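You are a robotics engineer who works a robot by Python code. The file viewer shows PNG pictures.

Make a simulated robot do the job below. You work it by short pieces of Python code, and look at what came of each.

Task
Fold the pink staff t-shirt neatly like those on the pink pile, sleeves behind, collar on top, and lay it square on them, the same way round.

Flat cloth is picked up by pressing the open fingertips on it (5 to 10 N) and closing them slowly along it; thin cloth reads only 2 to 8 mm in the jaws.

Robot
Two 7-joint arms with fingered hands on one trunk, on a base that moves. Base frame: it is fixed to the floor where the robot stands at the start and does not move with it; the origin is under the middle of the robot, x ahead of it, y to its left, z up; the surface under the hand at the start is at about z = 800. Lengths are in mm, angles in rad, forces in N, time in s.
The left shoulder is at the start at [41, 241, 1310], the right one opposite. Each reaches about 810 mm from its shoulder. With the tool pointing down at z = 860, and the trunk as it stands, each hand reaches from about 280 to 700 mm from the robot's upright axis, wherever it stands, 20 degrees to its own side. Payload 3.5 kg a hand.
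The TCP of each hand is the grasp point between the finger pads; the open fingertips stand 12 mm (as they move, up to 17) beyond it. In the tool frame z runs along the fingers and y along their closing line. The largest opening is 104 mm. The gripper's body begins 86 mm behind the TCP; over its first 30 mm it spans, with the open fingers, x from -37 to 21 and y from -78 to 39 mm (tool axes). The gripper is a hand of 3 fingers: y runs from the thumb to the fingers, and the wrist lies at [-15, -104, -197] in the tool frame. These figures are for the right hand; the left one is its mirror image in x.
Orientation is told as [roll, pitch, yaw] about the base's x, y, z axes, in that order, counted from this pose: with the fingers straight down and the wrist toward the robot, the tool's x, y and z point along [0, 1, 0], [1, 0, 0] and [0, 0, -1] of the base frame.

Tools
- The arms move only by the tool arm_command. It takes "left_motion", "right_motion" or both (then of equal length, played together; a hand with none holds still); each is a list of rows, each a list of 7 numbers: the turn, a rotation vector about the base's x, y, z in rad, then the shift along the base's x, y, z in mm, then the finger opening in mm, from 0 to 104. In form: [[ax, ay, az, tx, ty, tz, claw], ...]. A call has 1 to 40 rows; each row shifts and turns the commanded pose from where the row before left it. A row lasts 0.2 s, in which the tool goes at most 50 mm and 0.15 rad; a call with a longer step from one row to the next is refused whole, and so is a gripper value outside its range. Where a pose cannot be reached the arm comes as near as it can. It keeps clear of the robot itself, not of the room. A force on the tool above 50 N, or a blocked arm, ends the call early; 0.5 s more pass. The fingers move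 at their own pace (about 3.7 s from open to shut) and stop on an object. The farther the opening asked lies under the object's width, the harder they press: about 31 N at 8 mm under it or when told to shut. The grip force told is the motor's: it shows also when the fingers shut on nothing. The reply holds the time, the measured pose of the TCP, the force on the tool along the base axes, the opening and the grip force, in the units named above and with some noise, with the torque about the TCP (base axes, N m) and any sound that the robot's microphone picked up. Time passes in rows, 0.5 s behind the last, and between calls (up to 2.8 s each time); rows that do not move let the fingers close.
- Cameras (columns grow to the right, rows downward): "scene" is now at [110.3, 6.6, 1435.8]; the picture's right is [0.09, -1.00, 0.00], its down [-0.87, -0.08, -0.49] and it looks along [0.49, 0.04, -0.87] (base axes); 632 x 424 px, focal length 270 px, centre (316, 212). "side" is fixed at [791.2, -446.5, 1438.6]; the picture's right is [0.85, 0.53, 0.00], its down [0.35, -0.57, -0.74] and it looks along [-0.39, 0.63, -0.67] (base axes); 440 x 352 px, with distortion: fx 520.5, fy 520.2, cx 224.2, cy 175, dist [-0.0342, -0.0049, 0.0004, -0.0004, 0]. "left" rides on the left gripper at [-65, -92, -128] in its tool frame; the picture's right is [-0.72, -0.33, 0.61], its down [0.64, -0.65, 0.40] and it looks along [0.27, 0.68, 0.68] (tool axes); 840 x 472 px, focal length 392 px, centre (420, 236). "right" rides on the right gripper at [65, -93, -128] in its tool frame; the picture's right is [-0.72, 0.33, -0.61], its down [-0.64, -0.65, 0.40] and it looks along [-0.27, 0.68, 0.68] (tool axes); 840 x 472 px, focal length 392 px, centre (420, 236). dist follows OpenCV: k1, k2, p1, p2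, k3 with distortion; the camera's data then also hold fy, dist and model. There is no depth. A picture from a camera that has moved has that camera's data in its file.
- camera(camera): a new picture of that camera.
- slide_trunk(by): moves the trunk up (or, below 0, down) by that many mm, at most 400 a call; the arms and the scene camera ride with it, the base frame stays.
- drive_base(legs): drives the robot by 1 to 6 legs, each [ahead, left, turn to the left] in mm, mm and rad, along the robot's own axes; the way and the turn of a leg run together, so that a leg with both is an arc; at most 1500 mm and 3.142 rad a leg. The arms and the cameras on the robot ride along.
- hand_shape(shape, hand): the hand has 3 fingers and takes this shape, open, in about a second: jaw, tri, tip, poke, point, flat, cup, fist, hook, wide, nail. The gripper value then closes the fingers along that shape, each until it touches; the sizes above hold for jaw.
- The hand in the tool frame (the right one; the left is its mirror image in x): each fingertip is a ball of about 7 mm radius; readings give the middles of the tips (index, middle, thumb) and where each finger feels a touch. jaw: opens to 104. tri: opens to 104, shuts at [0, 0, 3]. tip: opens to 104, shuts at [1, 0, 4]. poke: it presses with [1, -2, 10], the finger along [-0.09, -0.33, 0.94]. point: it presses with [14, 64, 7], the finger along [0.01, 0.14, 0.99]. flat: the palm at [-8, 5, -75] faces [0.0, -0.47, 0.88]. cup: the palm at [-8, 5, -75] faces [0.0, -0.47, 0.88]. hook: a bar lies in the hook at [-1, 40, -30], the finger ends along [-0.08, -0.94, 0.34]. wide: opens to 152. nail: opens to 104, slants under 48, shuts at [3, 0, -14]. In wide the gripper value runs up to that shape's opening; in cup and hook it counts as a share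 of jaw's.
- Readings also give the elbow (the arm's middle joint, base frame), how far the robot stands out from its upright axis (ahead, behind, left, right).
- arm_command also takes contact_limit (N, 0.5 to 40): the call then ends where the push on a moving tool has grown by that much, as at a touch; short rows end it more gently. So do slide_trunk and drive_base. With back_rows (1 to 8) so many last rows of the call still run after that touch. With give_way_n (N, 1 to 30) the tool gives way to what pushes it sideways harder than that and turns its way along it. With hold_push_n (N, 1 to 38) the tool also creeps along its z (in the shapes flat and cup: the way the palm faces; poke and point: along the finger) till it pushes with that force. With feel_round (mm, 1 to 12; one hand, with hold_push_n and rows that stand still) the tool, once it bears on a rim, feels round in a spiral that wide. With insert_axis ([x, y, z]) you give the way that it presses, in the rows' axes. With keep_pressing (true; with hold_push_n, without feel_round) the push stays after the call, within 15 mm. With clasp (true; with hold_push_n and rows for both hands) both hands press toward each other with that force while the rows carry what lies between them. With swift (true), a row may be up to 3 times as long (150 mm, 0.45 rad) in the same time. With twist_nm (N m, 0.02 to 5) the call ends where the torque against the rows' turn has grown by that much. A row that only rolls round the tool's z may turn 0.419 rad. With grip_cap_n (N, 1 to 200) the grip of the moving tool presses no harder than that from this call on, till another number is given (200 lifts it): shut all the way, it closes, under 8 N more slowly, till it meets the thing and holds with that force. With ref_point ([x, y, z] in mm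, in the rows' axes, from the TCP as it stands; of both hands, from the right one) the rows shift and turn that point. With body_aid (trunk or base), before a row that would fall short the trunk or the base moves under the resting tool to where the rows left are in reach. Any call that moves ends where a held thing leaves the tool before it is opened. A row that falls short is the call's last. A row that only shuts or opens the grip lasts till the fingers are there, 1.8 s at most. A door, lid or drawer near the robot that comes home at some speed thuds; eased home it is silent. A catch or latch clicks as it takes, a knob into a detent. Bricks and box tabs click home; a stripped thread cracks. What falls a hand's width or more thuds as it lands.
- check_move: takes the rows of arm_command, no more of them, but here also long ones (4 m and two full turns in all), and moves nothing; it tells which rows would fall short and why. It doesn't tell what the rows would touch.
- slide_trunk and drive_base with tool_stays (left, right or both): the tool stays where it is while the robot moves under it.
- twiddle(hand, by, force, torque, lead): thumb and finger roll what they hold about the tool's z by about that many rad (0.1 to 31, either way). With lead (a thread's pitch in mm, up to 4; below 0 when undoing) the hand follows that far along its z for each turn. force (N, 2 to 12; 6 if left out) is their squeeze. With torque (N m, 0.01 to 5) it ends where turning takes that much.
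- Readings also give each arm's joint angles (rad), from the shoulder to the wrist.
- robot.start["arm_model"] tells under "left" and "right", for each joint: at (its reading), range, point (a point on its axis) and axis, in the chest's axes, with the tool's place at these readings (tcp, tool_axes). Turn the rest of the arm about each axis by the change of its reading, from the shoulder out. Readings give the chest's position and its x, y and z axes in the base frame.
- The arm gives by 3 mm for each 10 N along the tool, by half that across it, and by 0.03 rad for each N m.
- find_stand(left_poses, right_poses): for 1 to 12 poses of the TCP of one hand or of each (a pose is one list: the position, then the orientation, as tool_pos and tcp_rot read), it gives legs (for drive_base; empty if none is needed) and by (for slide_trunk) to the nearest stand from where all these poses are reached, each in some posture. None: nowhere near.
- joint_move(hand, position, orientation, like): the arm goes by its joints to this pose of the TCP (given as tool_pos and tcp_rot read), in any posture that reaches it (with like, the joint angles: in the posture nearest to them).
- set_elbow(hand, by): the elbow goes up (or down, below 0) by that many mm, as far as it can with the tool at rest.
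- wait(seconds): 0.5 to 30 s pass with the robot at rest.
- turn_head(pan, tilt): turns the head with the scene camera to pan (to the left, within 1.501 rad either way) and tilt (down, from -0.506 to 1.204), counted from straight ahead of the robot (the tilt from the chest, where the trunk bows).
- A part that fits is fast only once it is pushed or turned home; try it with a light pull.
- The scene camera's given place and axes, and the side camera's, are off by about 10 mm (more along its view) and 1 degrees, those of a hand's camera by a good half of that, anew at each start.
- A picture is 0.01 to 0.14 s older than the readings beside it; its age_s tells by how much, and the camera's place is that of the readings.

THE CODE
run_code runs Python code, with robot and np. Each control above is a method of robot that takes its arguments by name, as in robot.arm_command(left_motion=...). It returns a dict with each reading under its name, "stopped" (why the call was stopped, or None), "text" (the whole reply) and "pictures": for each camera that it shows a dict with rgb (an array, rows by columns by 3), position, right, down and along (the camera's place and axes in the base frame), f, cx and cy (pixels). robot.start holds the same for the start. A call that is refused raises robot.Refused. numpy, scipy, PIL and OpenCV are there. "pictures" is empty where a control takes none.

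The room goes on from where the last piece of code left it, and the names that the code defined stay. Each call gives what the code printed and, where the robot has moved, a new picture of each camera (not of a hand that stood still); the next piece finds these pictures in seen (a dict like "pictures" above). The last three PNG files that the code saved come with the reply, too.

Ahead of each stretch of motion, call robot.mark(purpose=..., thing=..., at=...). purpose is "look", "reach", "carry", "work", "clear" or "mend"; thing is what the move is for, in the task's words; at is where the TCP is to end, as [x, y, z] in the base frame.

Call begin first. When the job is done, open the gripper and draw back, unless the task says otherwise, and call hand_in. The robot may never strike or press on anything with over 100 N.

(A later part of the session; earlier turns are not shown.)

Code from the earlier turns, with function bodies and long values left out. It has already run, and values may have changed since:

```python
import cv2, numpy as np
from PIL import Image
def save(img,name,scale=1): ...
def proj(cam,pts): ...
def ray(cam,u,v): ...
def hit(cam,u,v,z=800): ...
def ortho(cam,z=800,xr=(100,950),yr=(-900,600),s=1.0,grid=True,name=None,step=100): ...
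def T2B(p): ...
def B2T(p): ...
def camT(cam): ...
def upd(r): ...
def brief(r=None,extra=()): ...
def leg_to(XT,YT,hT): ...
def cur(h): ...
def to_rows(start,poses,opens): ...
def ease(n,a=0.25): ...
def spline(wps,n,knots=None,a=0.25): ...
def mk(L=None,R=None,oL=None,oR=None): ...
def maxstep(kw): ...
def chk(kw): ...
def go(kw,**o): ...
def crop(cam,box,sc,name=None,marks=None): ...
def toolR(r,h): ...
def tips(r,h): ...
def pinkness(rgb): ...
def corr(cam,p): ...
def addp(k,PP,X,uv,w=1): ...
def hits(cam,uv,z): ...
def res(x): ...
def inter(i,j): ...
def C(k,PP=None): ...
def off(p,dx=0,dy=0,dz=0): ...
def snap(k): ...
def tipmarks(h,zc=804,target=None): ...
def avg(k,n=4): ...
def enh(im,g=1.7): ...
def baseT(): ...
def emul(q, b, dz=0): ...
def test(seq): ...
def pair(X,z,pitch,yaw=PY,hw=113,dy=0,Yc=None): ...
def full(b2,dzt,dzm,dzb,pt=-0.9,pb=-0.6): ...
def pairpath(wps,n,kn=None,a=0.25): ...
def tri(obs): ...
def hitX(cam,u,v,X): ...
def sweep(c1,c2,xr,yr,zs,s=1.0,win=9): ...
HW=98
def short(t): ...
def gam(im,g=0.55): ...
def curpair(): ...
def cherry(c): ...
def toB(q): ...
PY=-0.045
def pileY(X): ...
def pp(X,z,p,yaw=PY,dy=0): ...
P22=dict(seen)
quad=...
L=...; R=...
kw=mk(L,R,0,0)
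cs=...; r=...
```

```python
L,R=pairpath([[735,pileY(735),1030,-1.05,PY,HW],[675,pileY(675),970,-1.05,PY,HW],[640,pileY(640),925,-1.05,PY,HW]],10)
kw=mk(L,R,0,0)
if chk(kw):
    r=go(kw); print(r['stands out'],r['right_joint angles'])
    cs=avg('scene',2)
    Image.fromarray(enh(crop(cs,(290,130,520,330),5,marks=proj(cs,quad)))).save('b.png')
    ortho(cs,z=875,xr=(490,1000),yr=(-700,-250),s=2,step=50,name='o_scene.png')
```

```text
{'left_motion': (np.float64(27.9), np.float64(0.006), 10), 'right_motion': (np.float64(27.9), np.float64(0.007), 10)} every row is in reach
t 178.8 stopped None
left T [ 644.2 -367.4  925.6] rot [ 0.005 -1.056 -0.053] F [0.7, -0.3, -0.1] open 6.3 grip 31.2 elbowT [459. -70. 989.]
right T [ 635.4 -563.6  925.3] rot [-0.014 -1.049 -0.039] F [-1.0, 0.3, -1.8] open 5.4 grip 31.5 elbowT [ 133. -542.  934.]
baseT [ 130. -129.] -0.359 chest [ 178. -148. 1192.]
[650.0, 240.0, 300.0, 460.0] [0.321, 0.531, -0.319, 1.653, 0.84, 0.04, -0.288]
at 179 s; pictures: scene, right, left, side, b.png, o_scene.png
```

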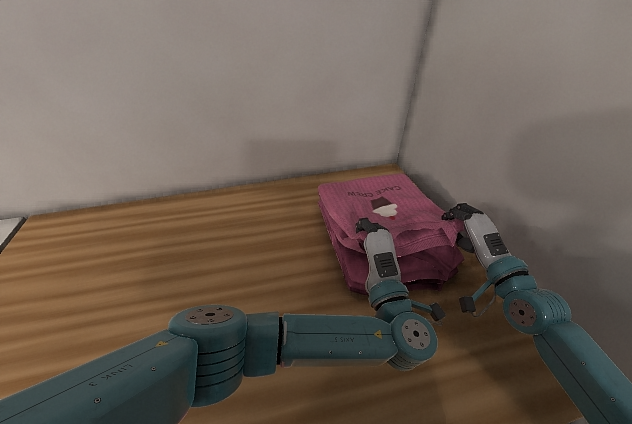

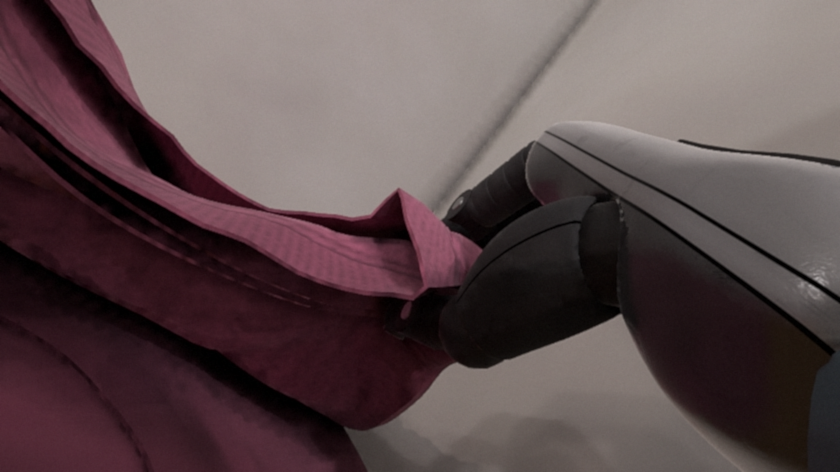

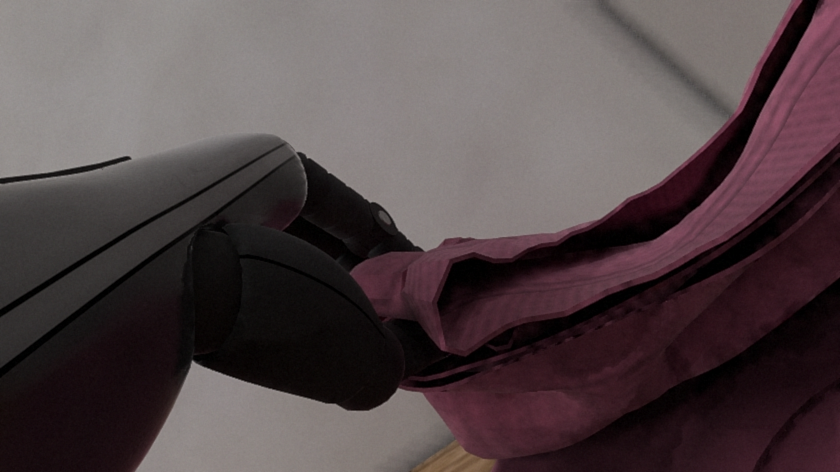

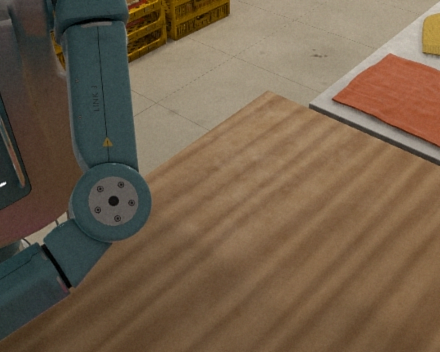

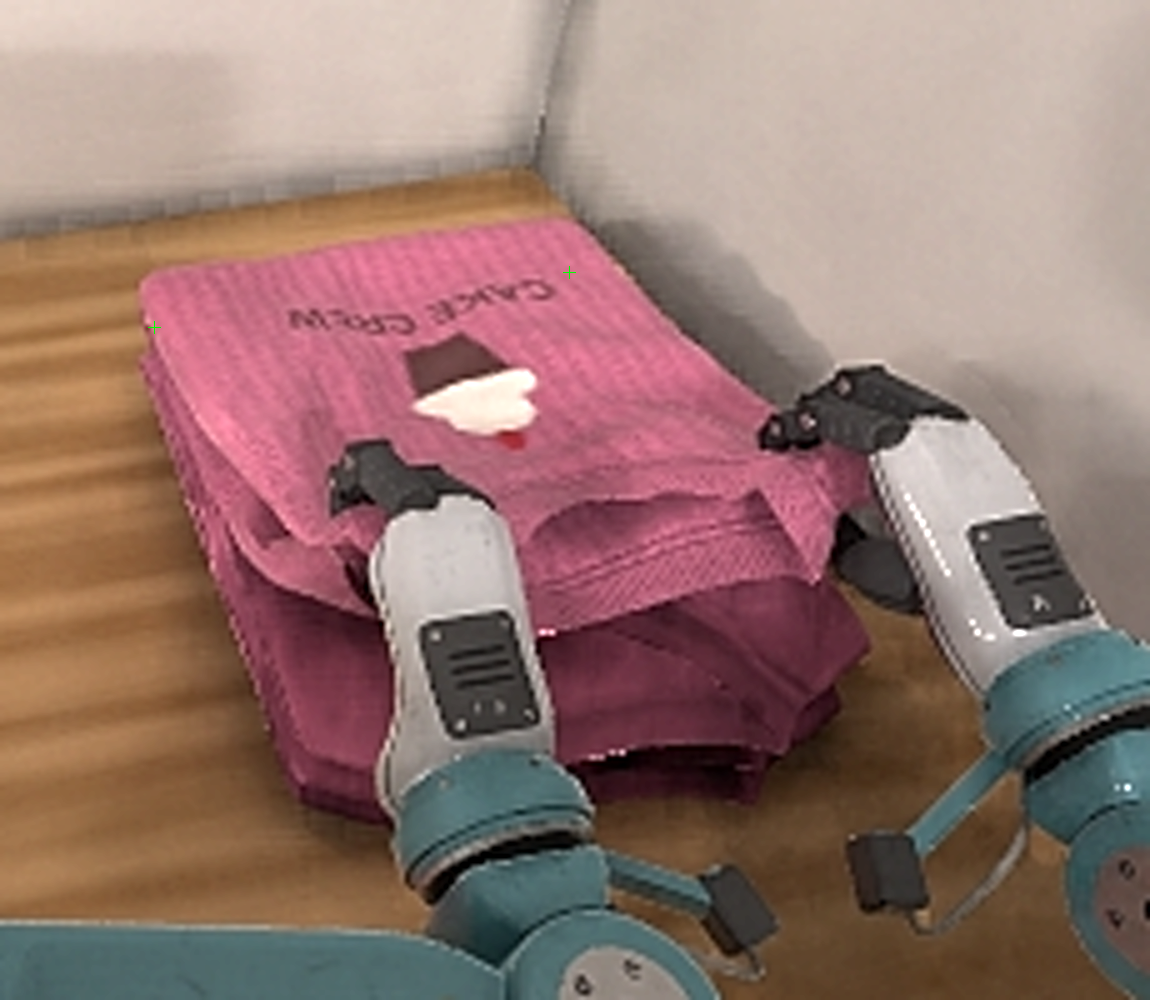

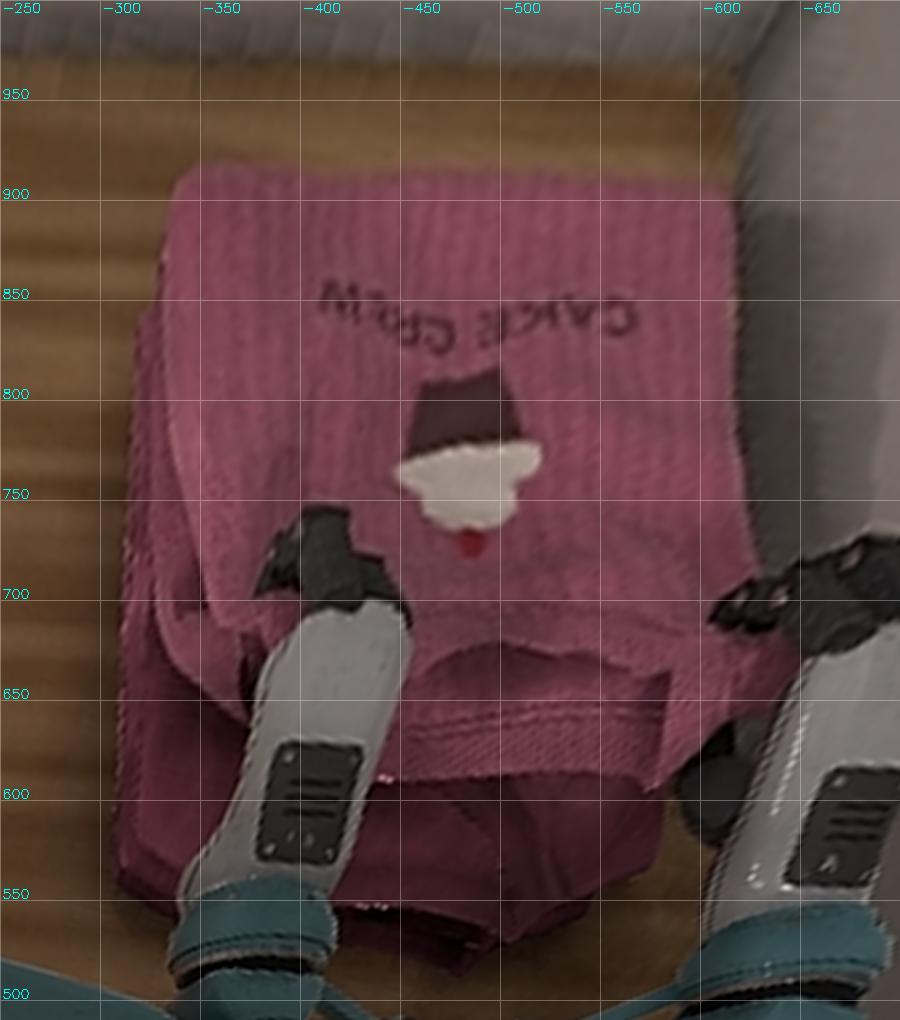

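```python
brief()
print(curpair())
```

```text
t 178.8 stopped None
left T [ 644.2 -367.4  925.6] rot [ 0.005 -1.056 -0.053] F [0.7, -0.3, -0.1] open 6.3 grip 31.2 elbowT [459. -70. 989.]
right T [ 635.4 -563.6  925.3] rot [-0.014 -1.049 -0.039] F [-1.0, 0.3, -1.8] open 5.4 grip 31.5 elbowT [ 133. -542.  934.]
baseT [ 130. -129.] -0.359 chest [ 178. -148. 1192.]
[ 6.39835750e+02 -4.65488363e+02  9.25450000e+02 -1.05251922e+00 -4.47007587e-02  9.81670133e+01]
at 179 s; pictures: none, as the robot has not moved
```

```python
cs=avg('scene',4); cd=avg('side',4)
Image.fromarray(cv2.resize(cs['rgb'],None,fx=2,fy=2,interpolation=cv2.INTER_CUBIC)).save('a.png')
Image.fromarray(cv2.resize(cd['rgb'],None,fx=2.5,fy=2.5,interpolation=cv2.INTER_CUBIC)).save('b.png')
ortho(cs,z=880,xr=(450,1000),yr=(-720,-220),s=2,step=50,name='c.png');
```

```text
at 184 s; pictures: a.png, b.png, c.png
```

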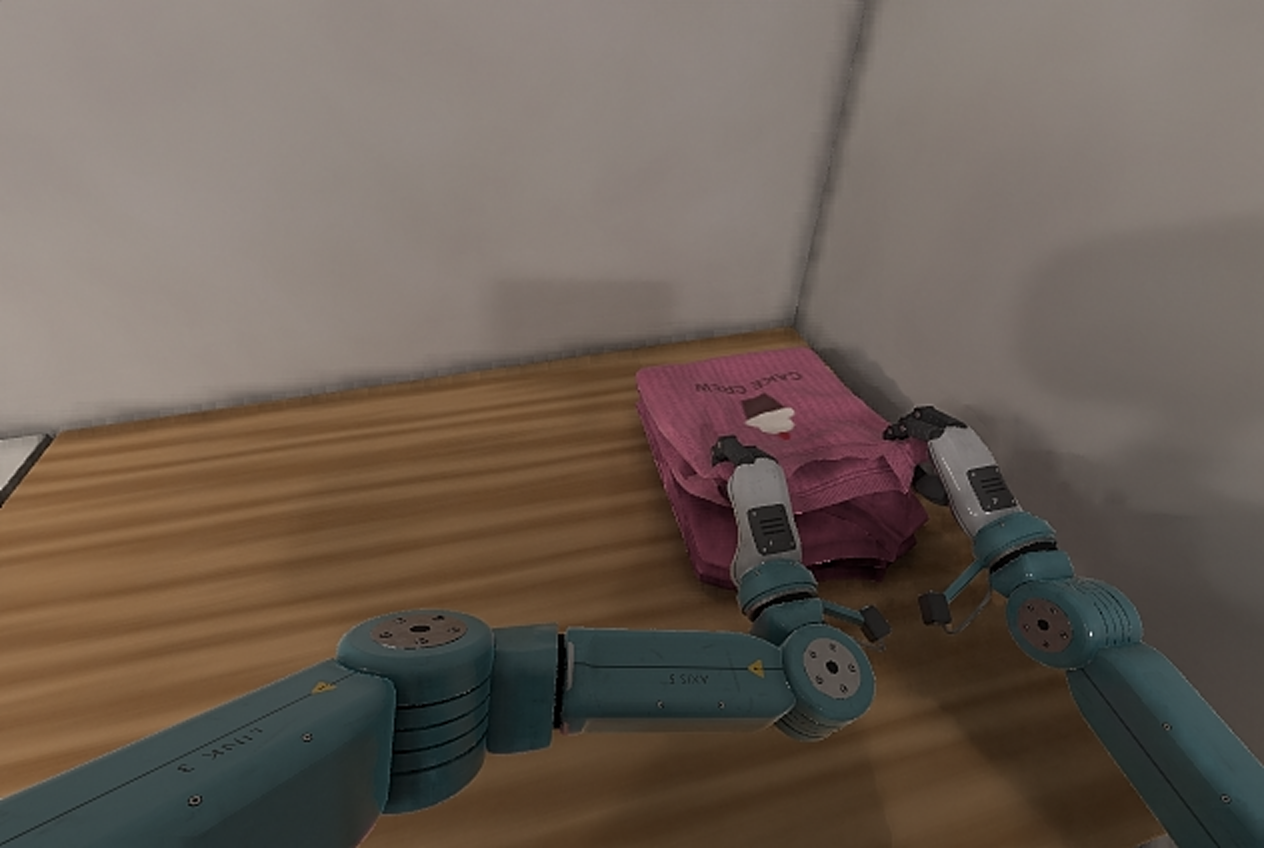

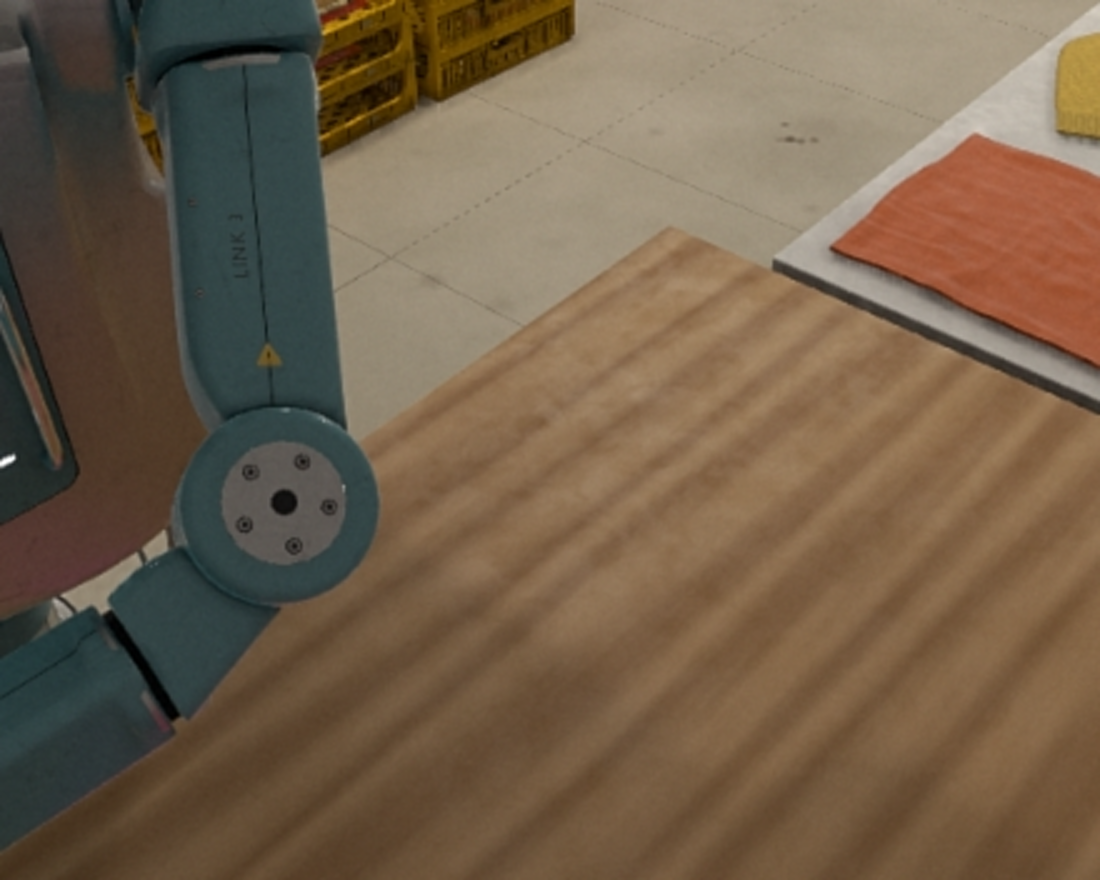

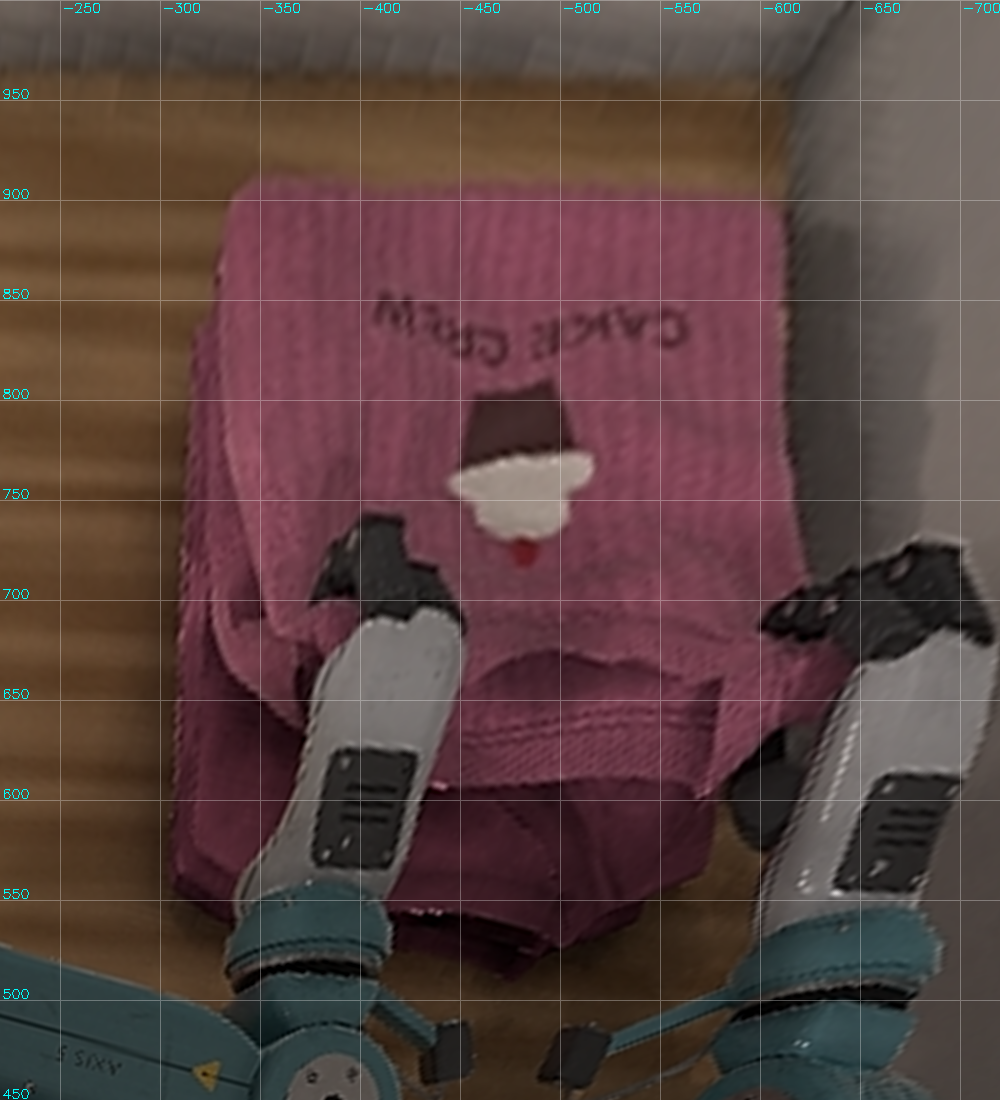

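```python
L,R=pairpath([[618,pileY(618),908,-1.05,PY,HW],[606,pileY(606),888,-1.05,PY,HW]],7)
kw=mk(L,R,0,0); ok=chk(kw)
cl=avg('left',3); cr=avg('right',3)
Image.fromarray(gam(cl['rgb']) if False else cl['rgb']).save('a.png'); Image.fromarray(cr['rgb']).save('b.png')
```

```text
{'left_motion': (np.float64(9.6), np.float64(0.006), 7), 'right_motion': (np.float64(9.7), np.float64(0.01), 7)} every row is in reach
at 189 s; pictures: scene, side, a.png, b.png
```

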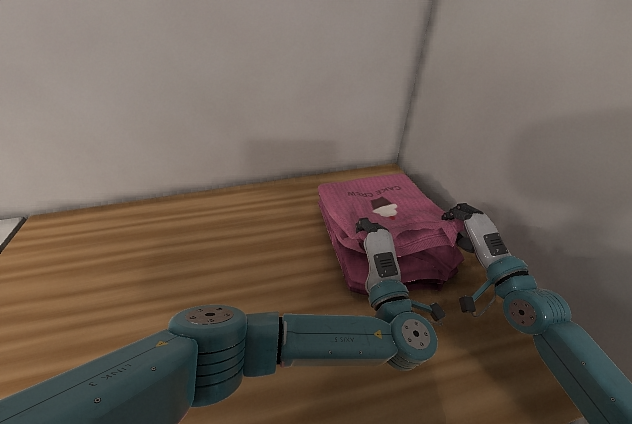

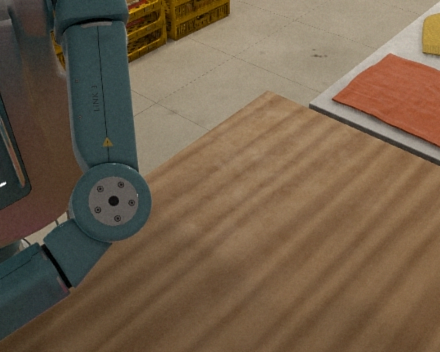

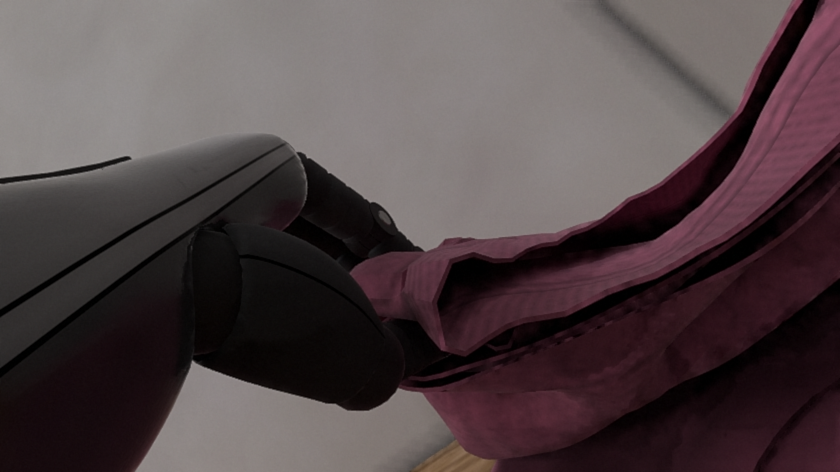

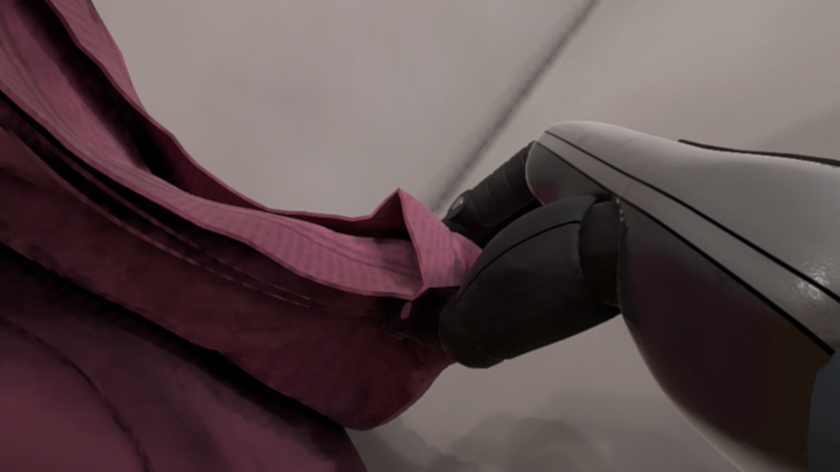

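```python
robot.mark(purpose='carry',thing='pink staff t-shirt',at=[float(v) for v in T2B(R[-1][:3])])
go(kw)
cs=avg('scene',3)
ortho(cs,z=875,xr=(450,1000),yr=(-720,-220),s=2,step=50,name='c.png');
```

```text
t 190.9 stopped None
left T [ 611.  -365.5  888.2] rot [-0.007 -1.045 -0.042] F [0.5, -0.2, 0.2] open 6.3 grip 31.0 elbowT [428. -72. 966.]
right T [ 602.5 -561.1  887.3] rot [ 0.004 -1.049 -0.044] F [-1.0, -0.4, -0.8] open 5.3 grip 30.4 elbowT [ 104. -553.  940.]
baseT [ 130. -129.] -0.359 chest [ 178. -148. 1192.]
at 192 s; pictures: scene, right, left, side, c.png
```

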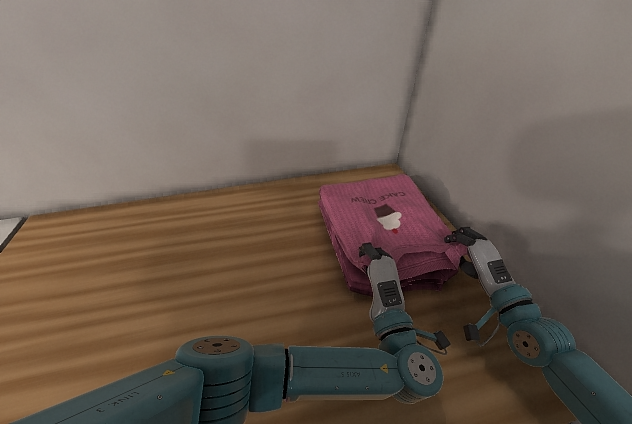

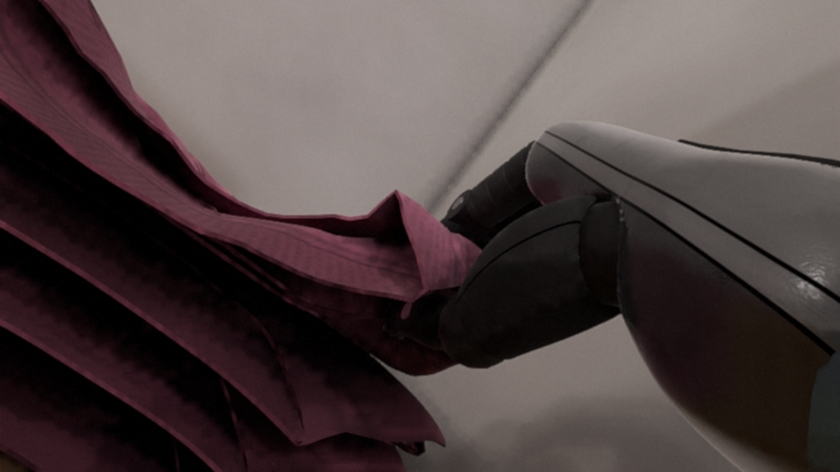

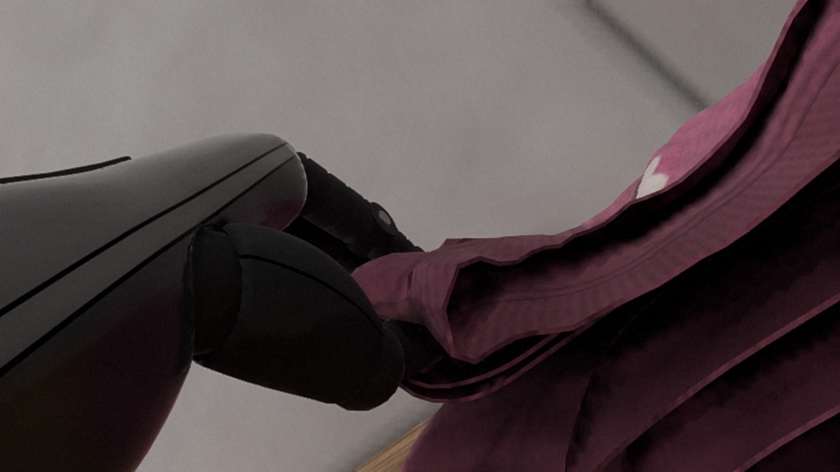

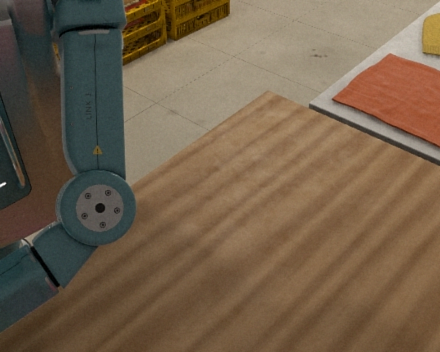

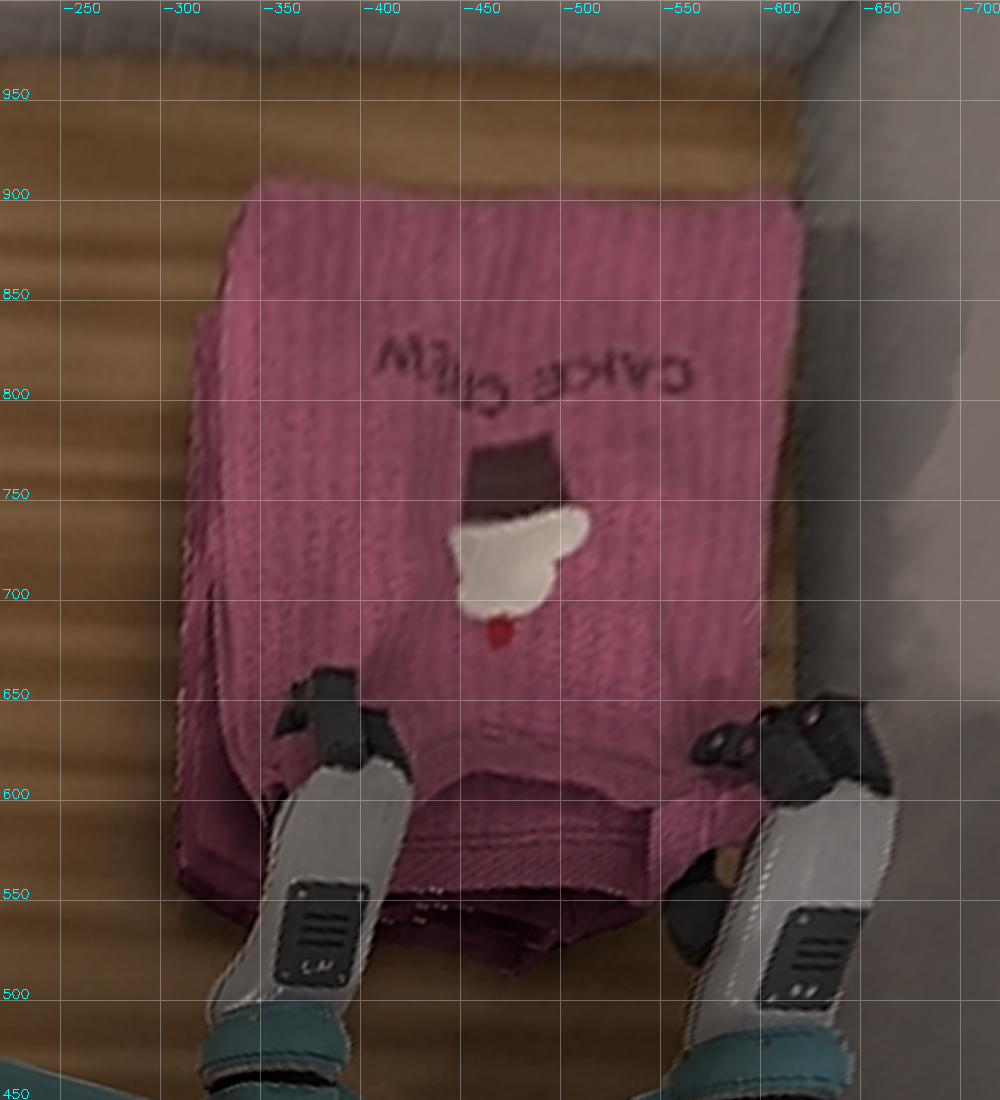

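```python
cs=avg('scene',6); c0=C('scene',P22)
print(cs['position'],c0['position'])
box=(300,160,490,310)
def g(im,p=0.7): return (255*(im/255.)**p).astype(np.uint8)
a=g(crop(cs,box,5)); b=g(crop(c0,box,5))
Image.fromarray(np.hstack([a,b])).save('a.png')
a=ortho(cs,z=885,xr=(480,950),yr=(-680,-280),s=2,step=50); b=ortho(c0,z=850,xr=(480,950),yr=(-680,-280),s=2,step=50)
Image.fromarray(g(np.hstack([a,b]))).save('b.png')
```

```text
[ 290.24640712 -167.37366106 1343.79758473] [ 290.37480234 -167.55676174 1343.89968679]
at 196 s; pictures: a.png, b.png
```

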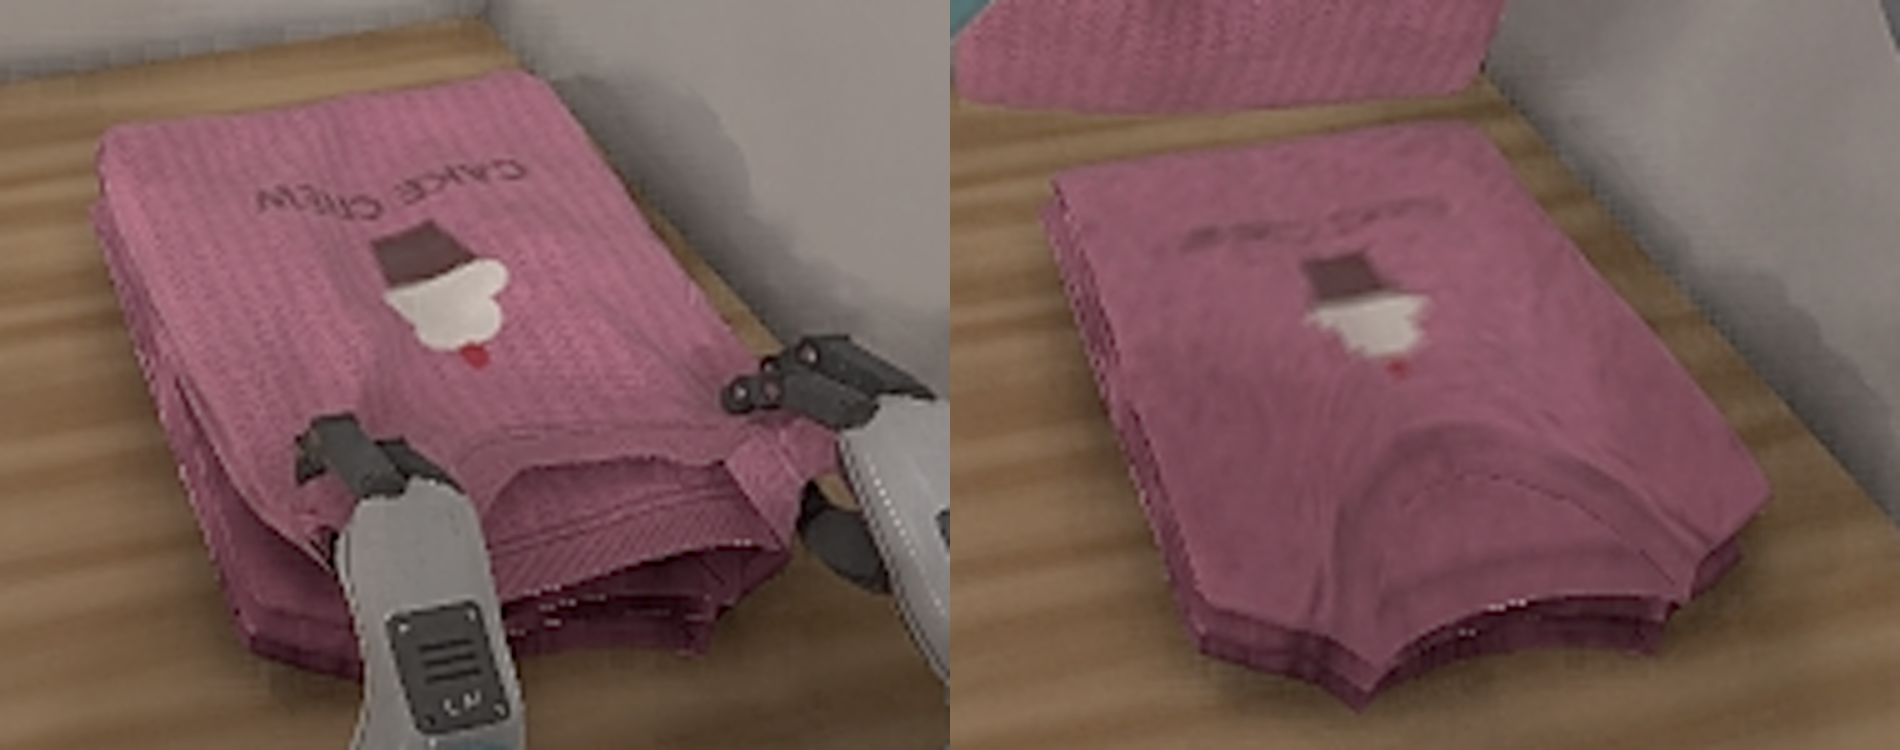

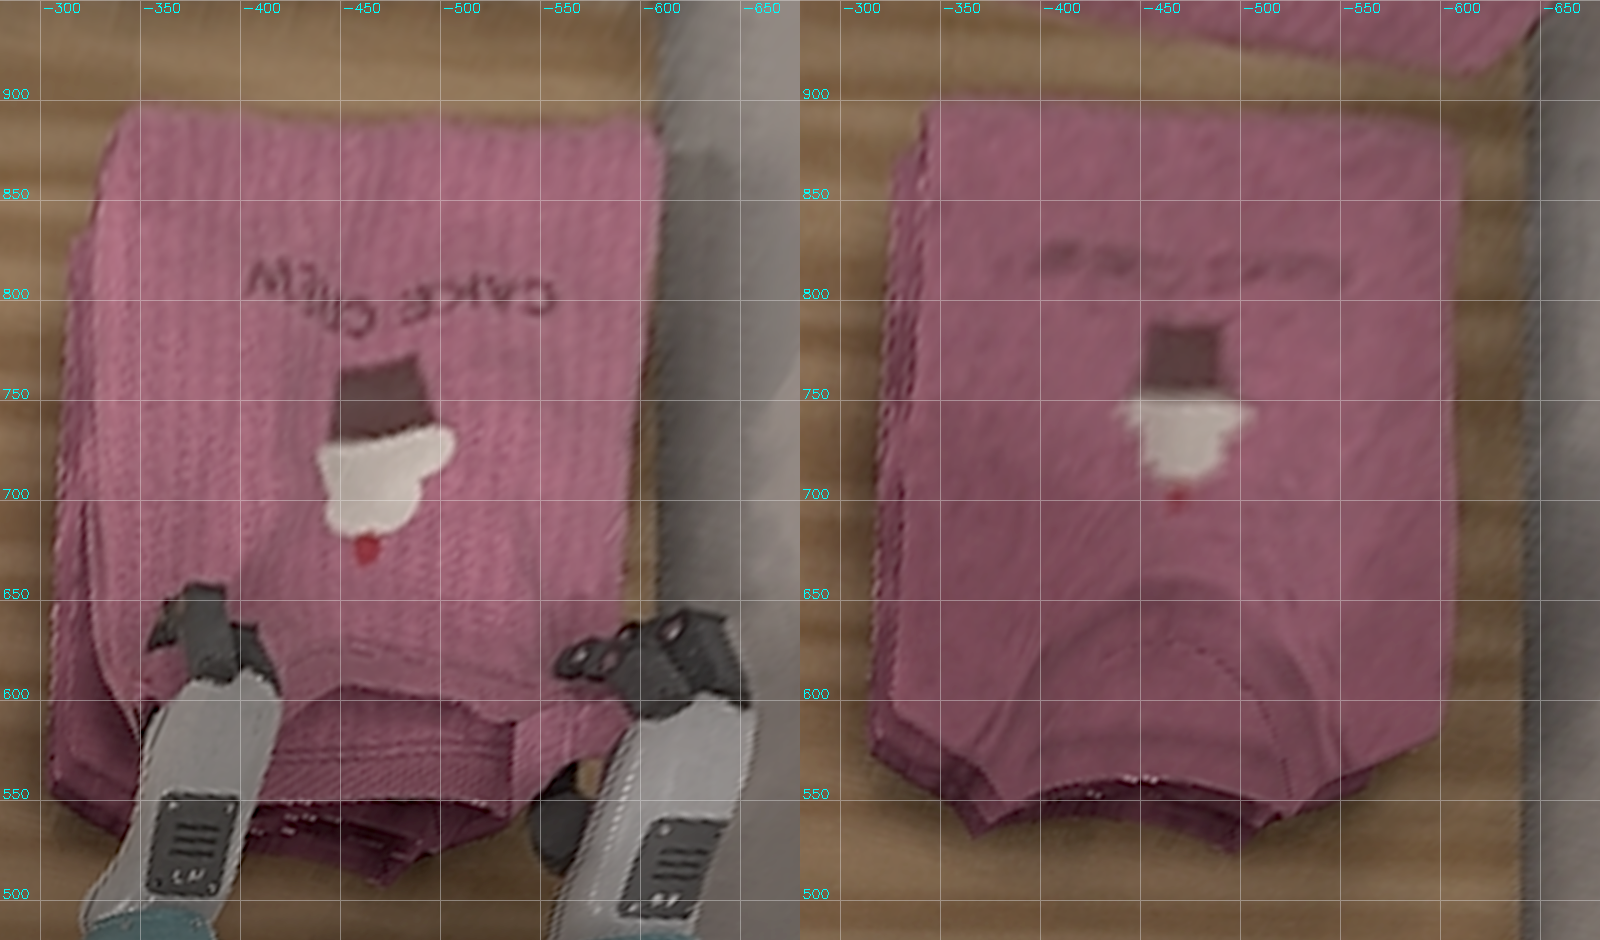

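```python
c=curpair()
L,R=pairpath([[492,pileY(492),890,-1.05,PY,HW+2]],11)
L=[cur('left')]+L; R=[cur('right')]+R
kw=mk(L,R,38,38)
for k in kw: kw[k][0][:6]=[0.0]*6
if chk(kw):
    robot.mark(purpose='clear',thing='pink staff t-shirt',at=[float(v) for v in T2B(R[-1][:3])])
    go(kw)
    cs=avg('scene',5)
    a=g(crop(cs,box,5)); Image.fromarray(np.hstack([a,g(crop(c0,box,5))])).save('a.png')
    a=ortho(cs,z=875,xr=(480,950),yr=(-680,-280),s=2,step=50); b=ortho(c0,z=850,xr=(480,950),yr=(-680,-280),s=2,step=50)
    Image.fromarray(g(np.hstack([a,b]))).save('b.png')
```

```text
{'left_motion': (np.float64(13.8), np.float64(0.006), 12), 'right_motion': (np.float64(13.8), np.float64(0.004), 12)} left hand would fall short: row 11 (row 11: the arm would meet the robot's body; short by 8.0 mm and 0.0 rad; no clear posture reaches the last pose from here; it does with the base -71.0 mm ahead and -71.0 to the left; it does with the tool turned by [0.052, 0.262, 0.0] rad about the base axes; with body_aid the robot looks for a place from which the rows are in reach)
at 199 s; pictures: scene, side
```

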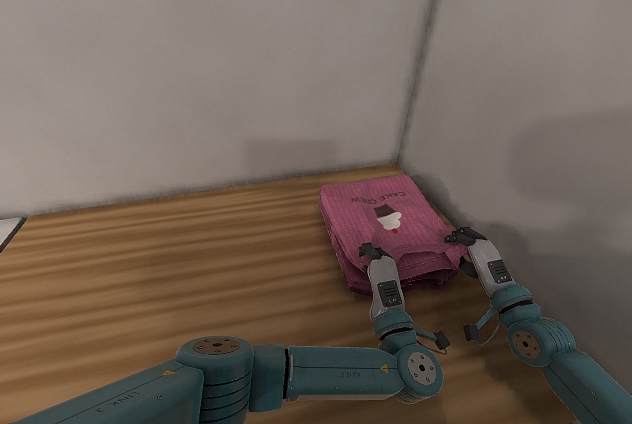

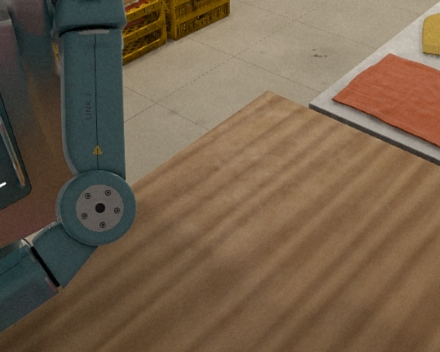

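```python
L,R=pairpath([[545,pileY(545),888,-1.03,PY,HW+1],[497,pileY(497),892,-0.85,PY,HW+2]],11,kn=[0,61,112])
L=[cur('left')]+L; R=[cur('right')]+R
kw=mk(L,R,38,38)
for k in kw: kw[k][0][:6]=[0.0]*6
if chk(kw):
    robot.mark(purpose='clear',thing='pink staff t-shirt',at=[float(v) for v in T2B(R[-1][:3])])
    go(kw)
    cs=avg('scene',5)
    a=g(crop(cs,box,5)); Image.fromarray(np.hstack([a,g(crop(c0,box,5))])).save('a.png')
    a=ortho(cs,z=875,xr=(480,950),yr=(-680,-280),s=2,step=50); b=ortho(c0,z=850,xr=(480,950),yr=(-680,-280),s=2,step=50)
    Image.fromarray(g(np.hstack([a,b]))).save('b.png')
```

```text
{'left_motion': (np.float64(13.6), np.float64(0.056), 12), 'right_motion': (np.float64(13.7), np.float64(0.056), 12)} every row is in reach
t 205.9 stopped None
left T [ 501.1 -359.7  891.7] rot [ 0.003 -0.852 -0.049] F [0.2, -0.2, -0.3] open 39.3 grip 0.1 elbowT [390. -75. 947.]
right T [ 492.4 -558.6  892.7] rot [ 0.009 -0.85  -0.056] F [-0.8, 0.1, -0.9] open 38.6 grip 0.1 elbowT [  -2. -521.  946.]
baseT [ 130. -129.] -0.359 chest [ 179. -148. 1191.]
at 206 s; pictures: scene, right, left, side, a.png, b.png
```

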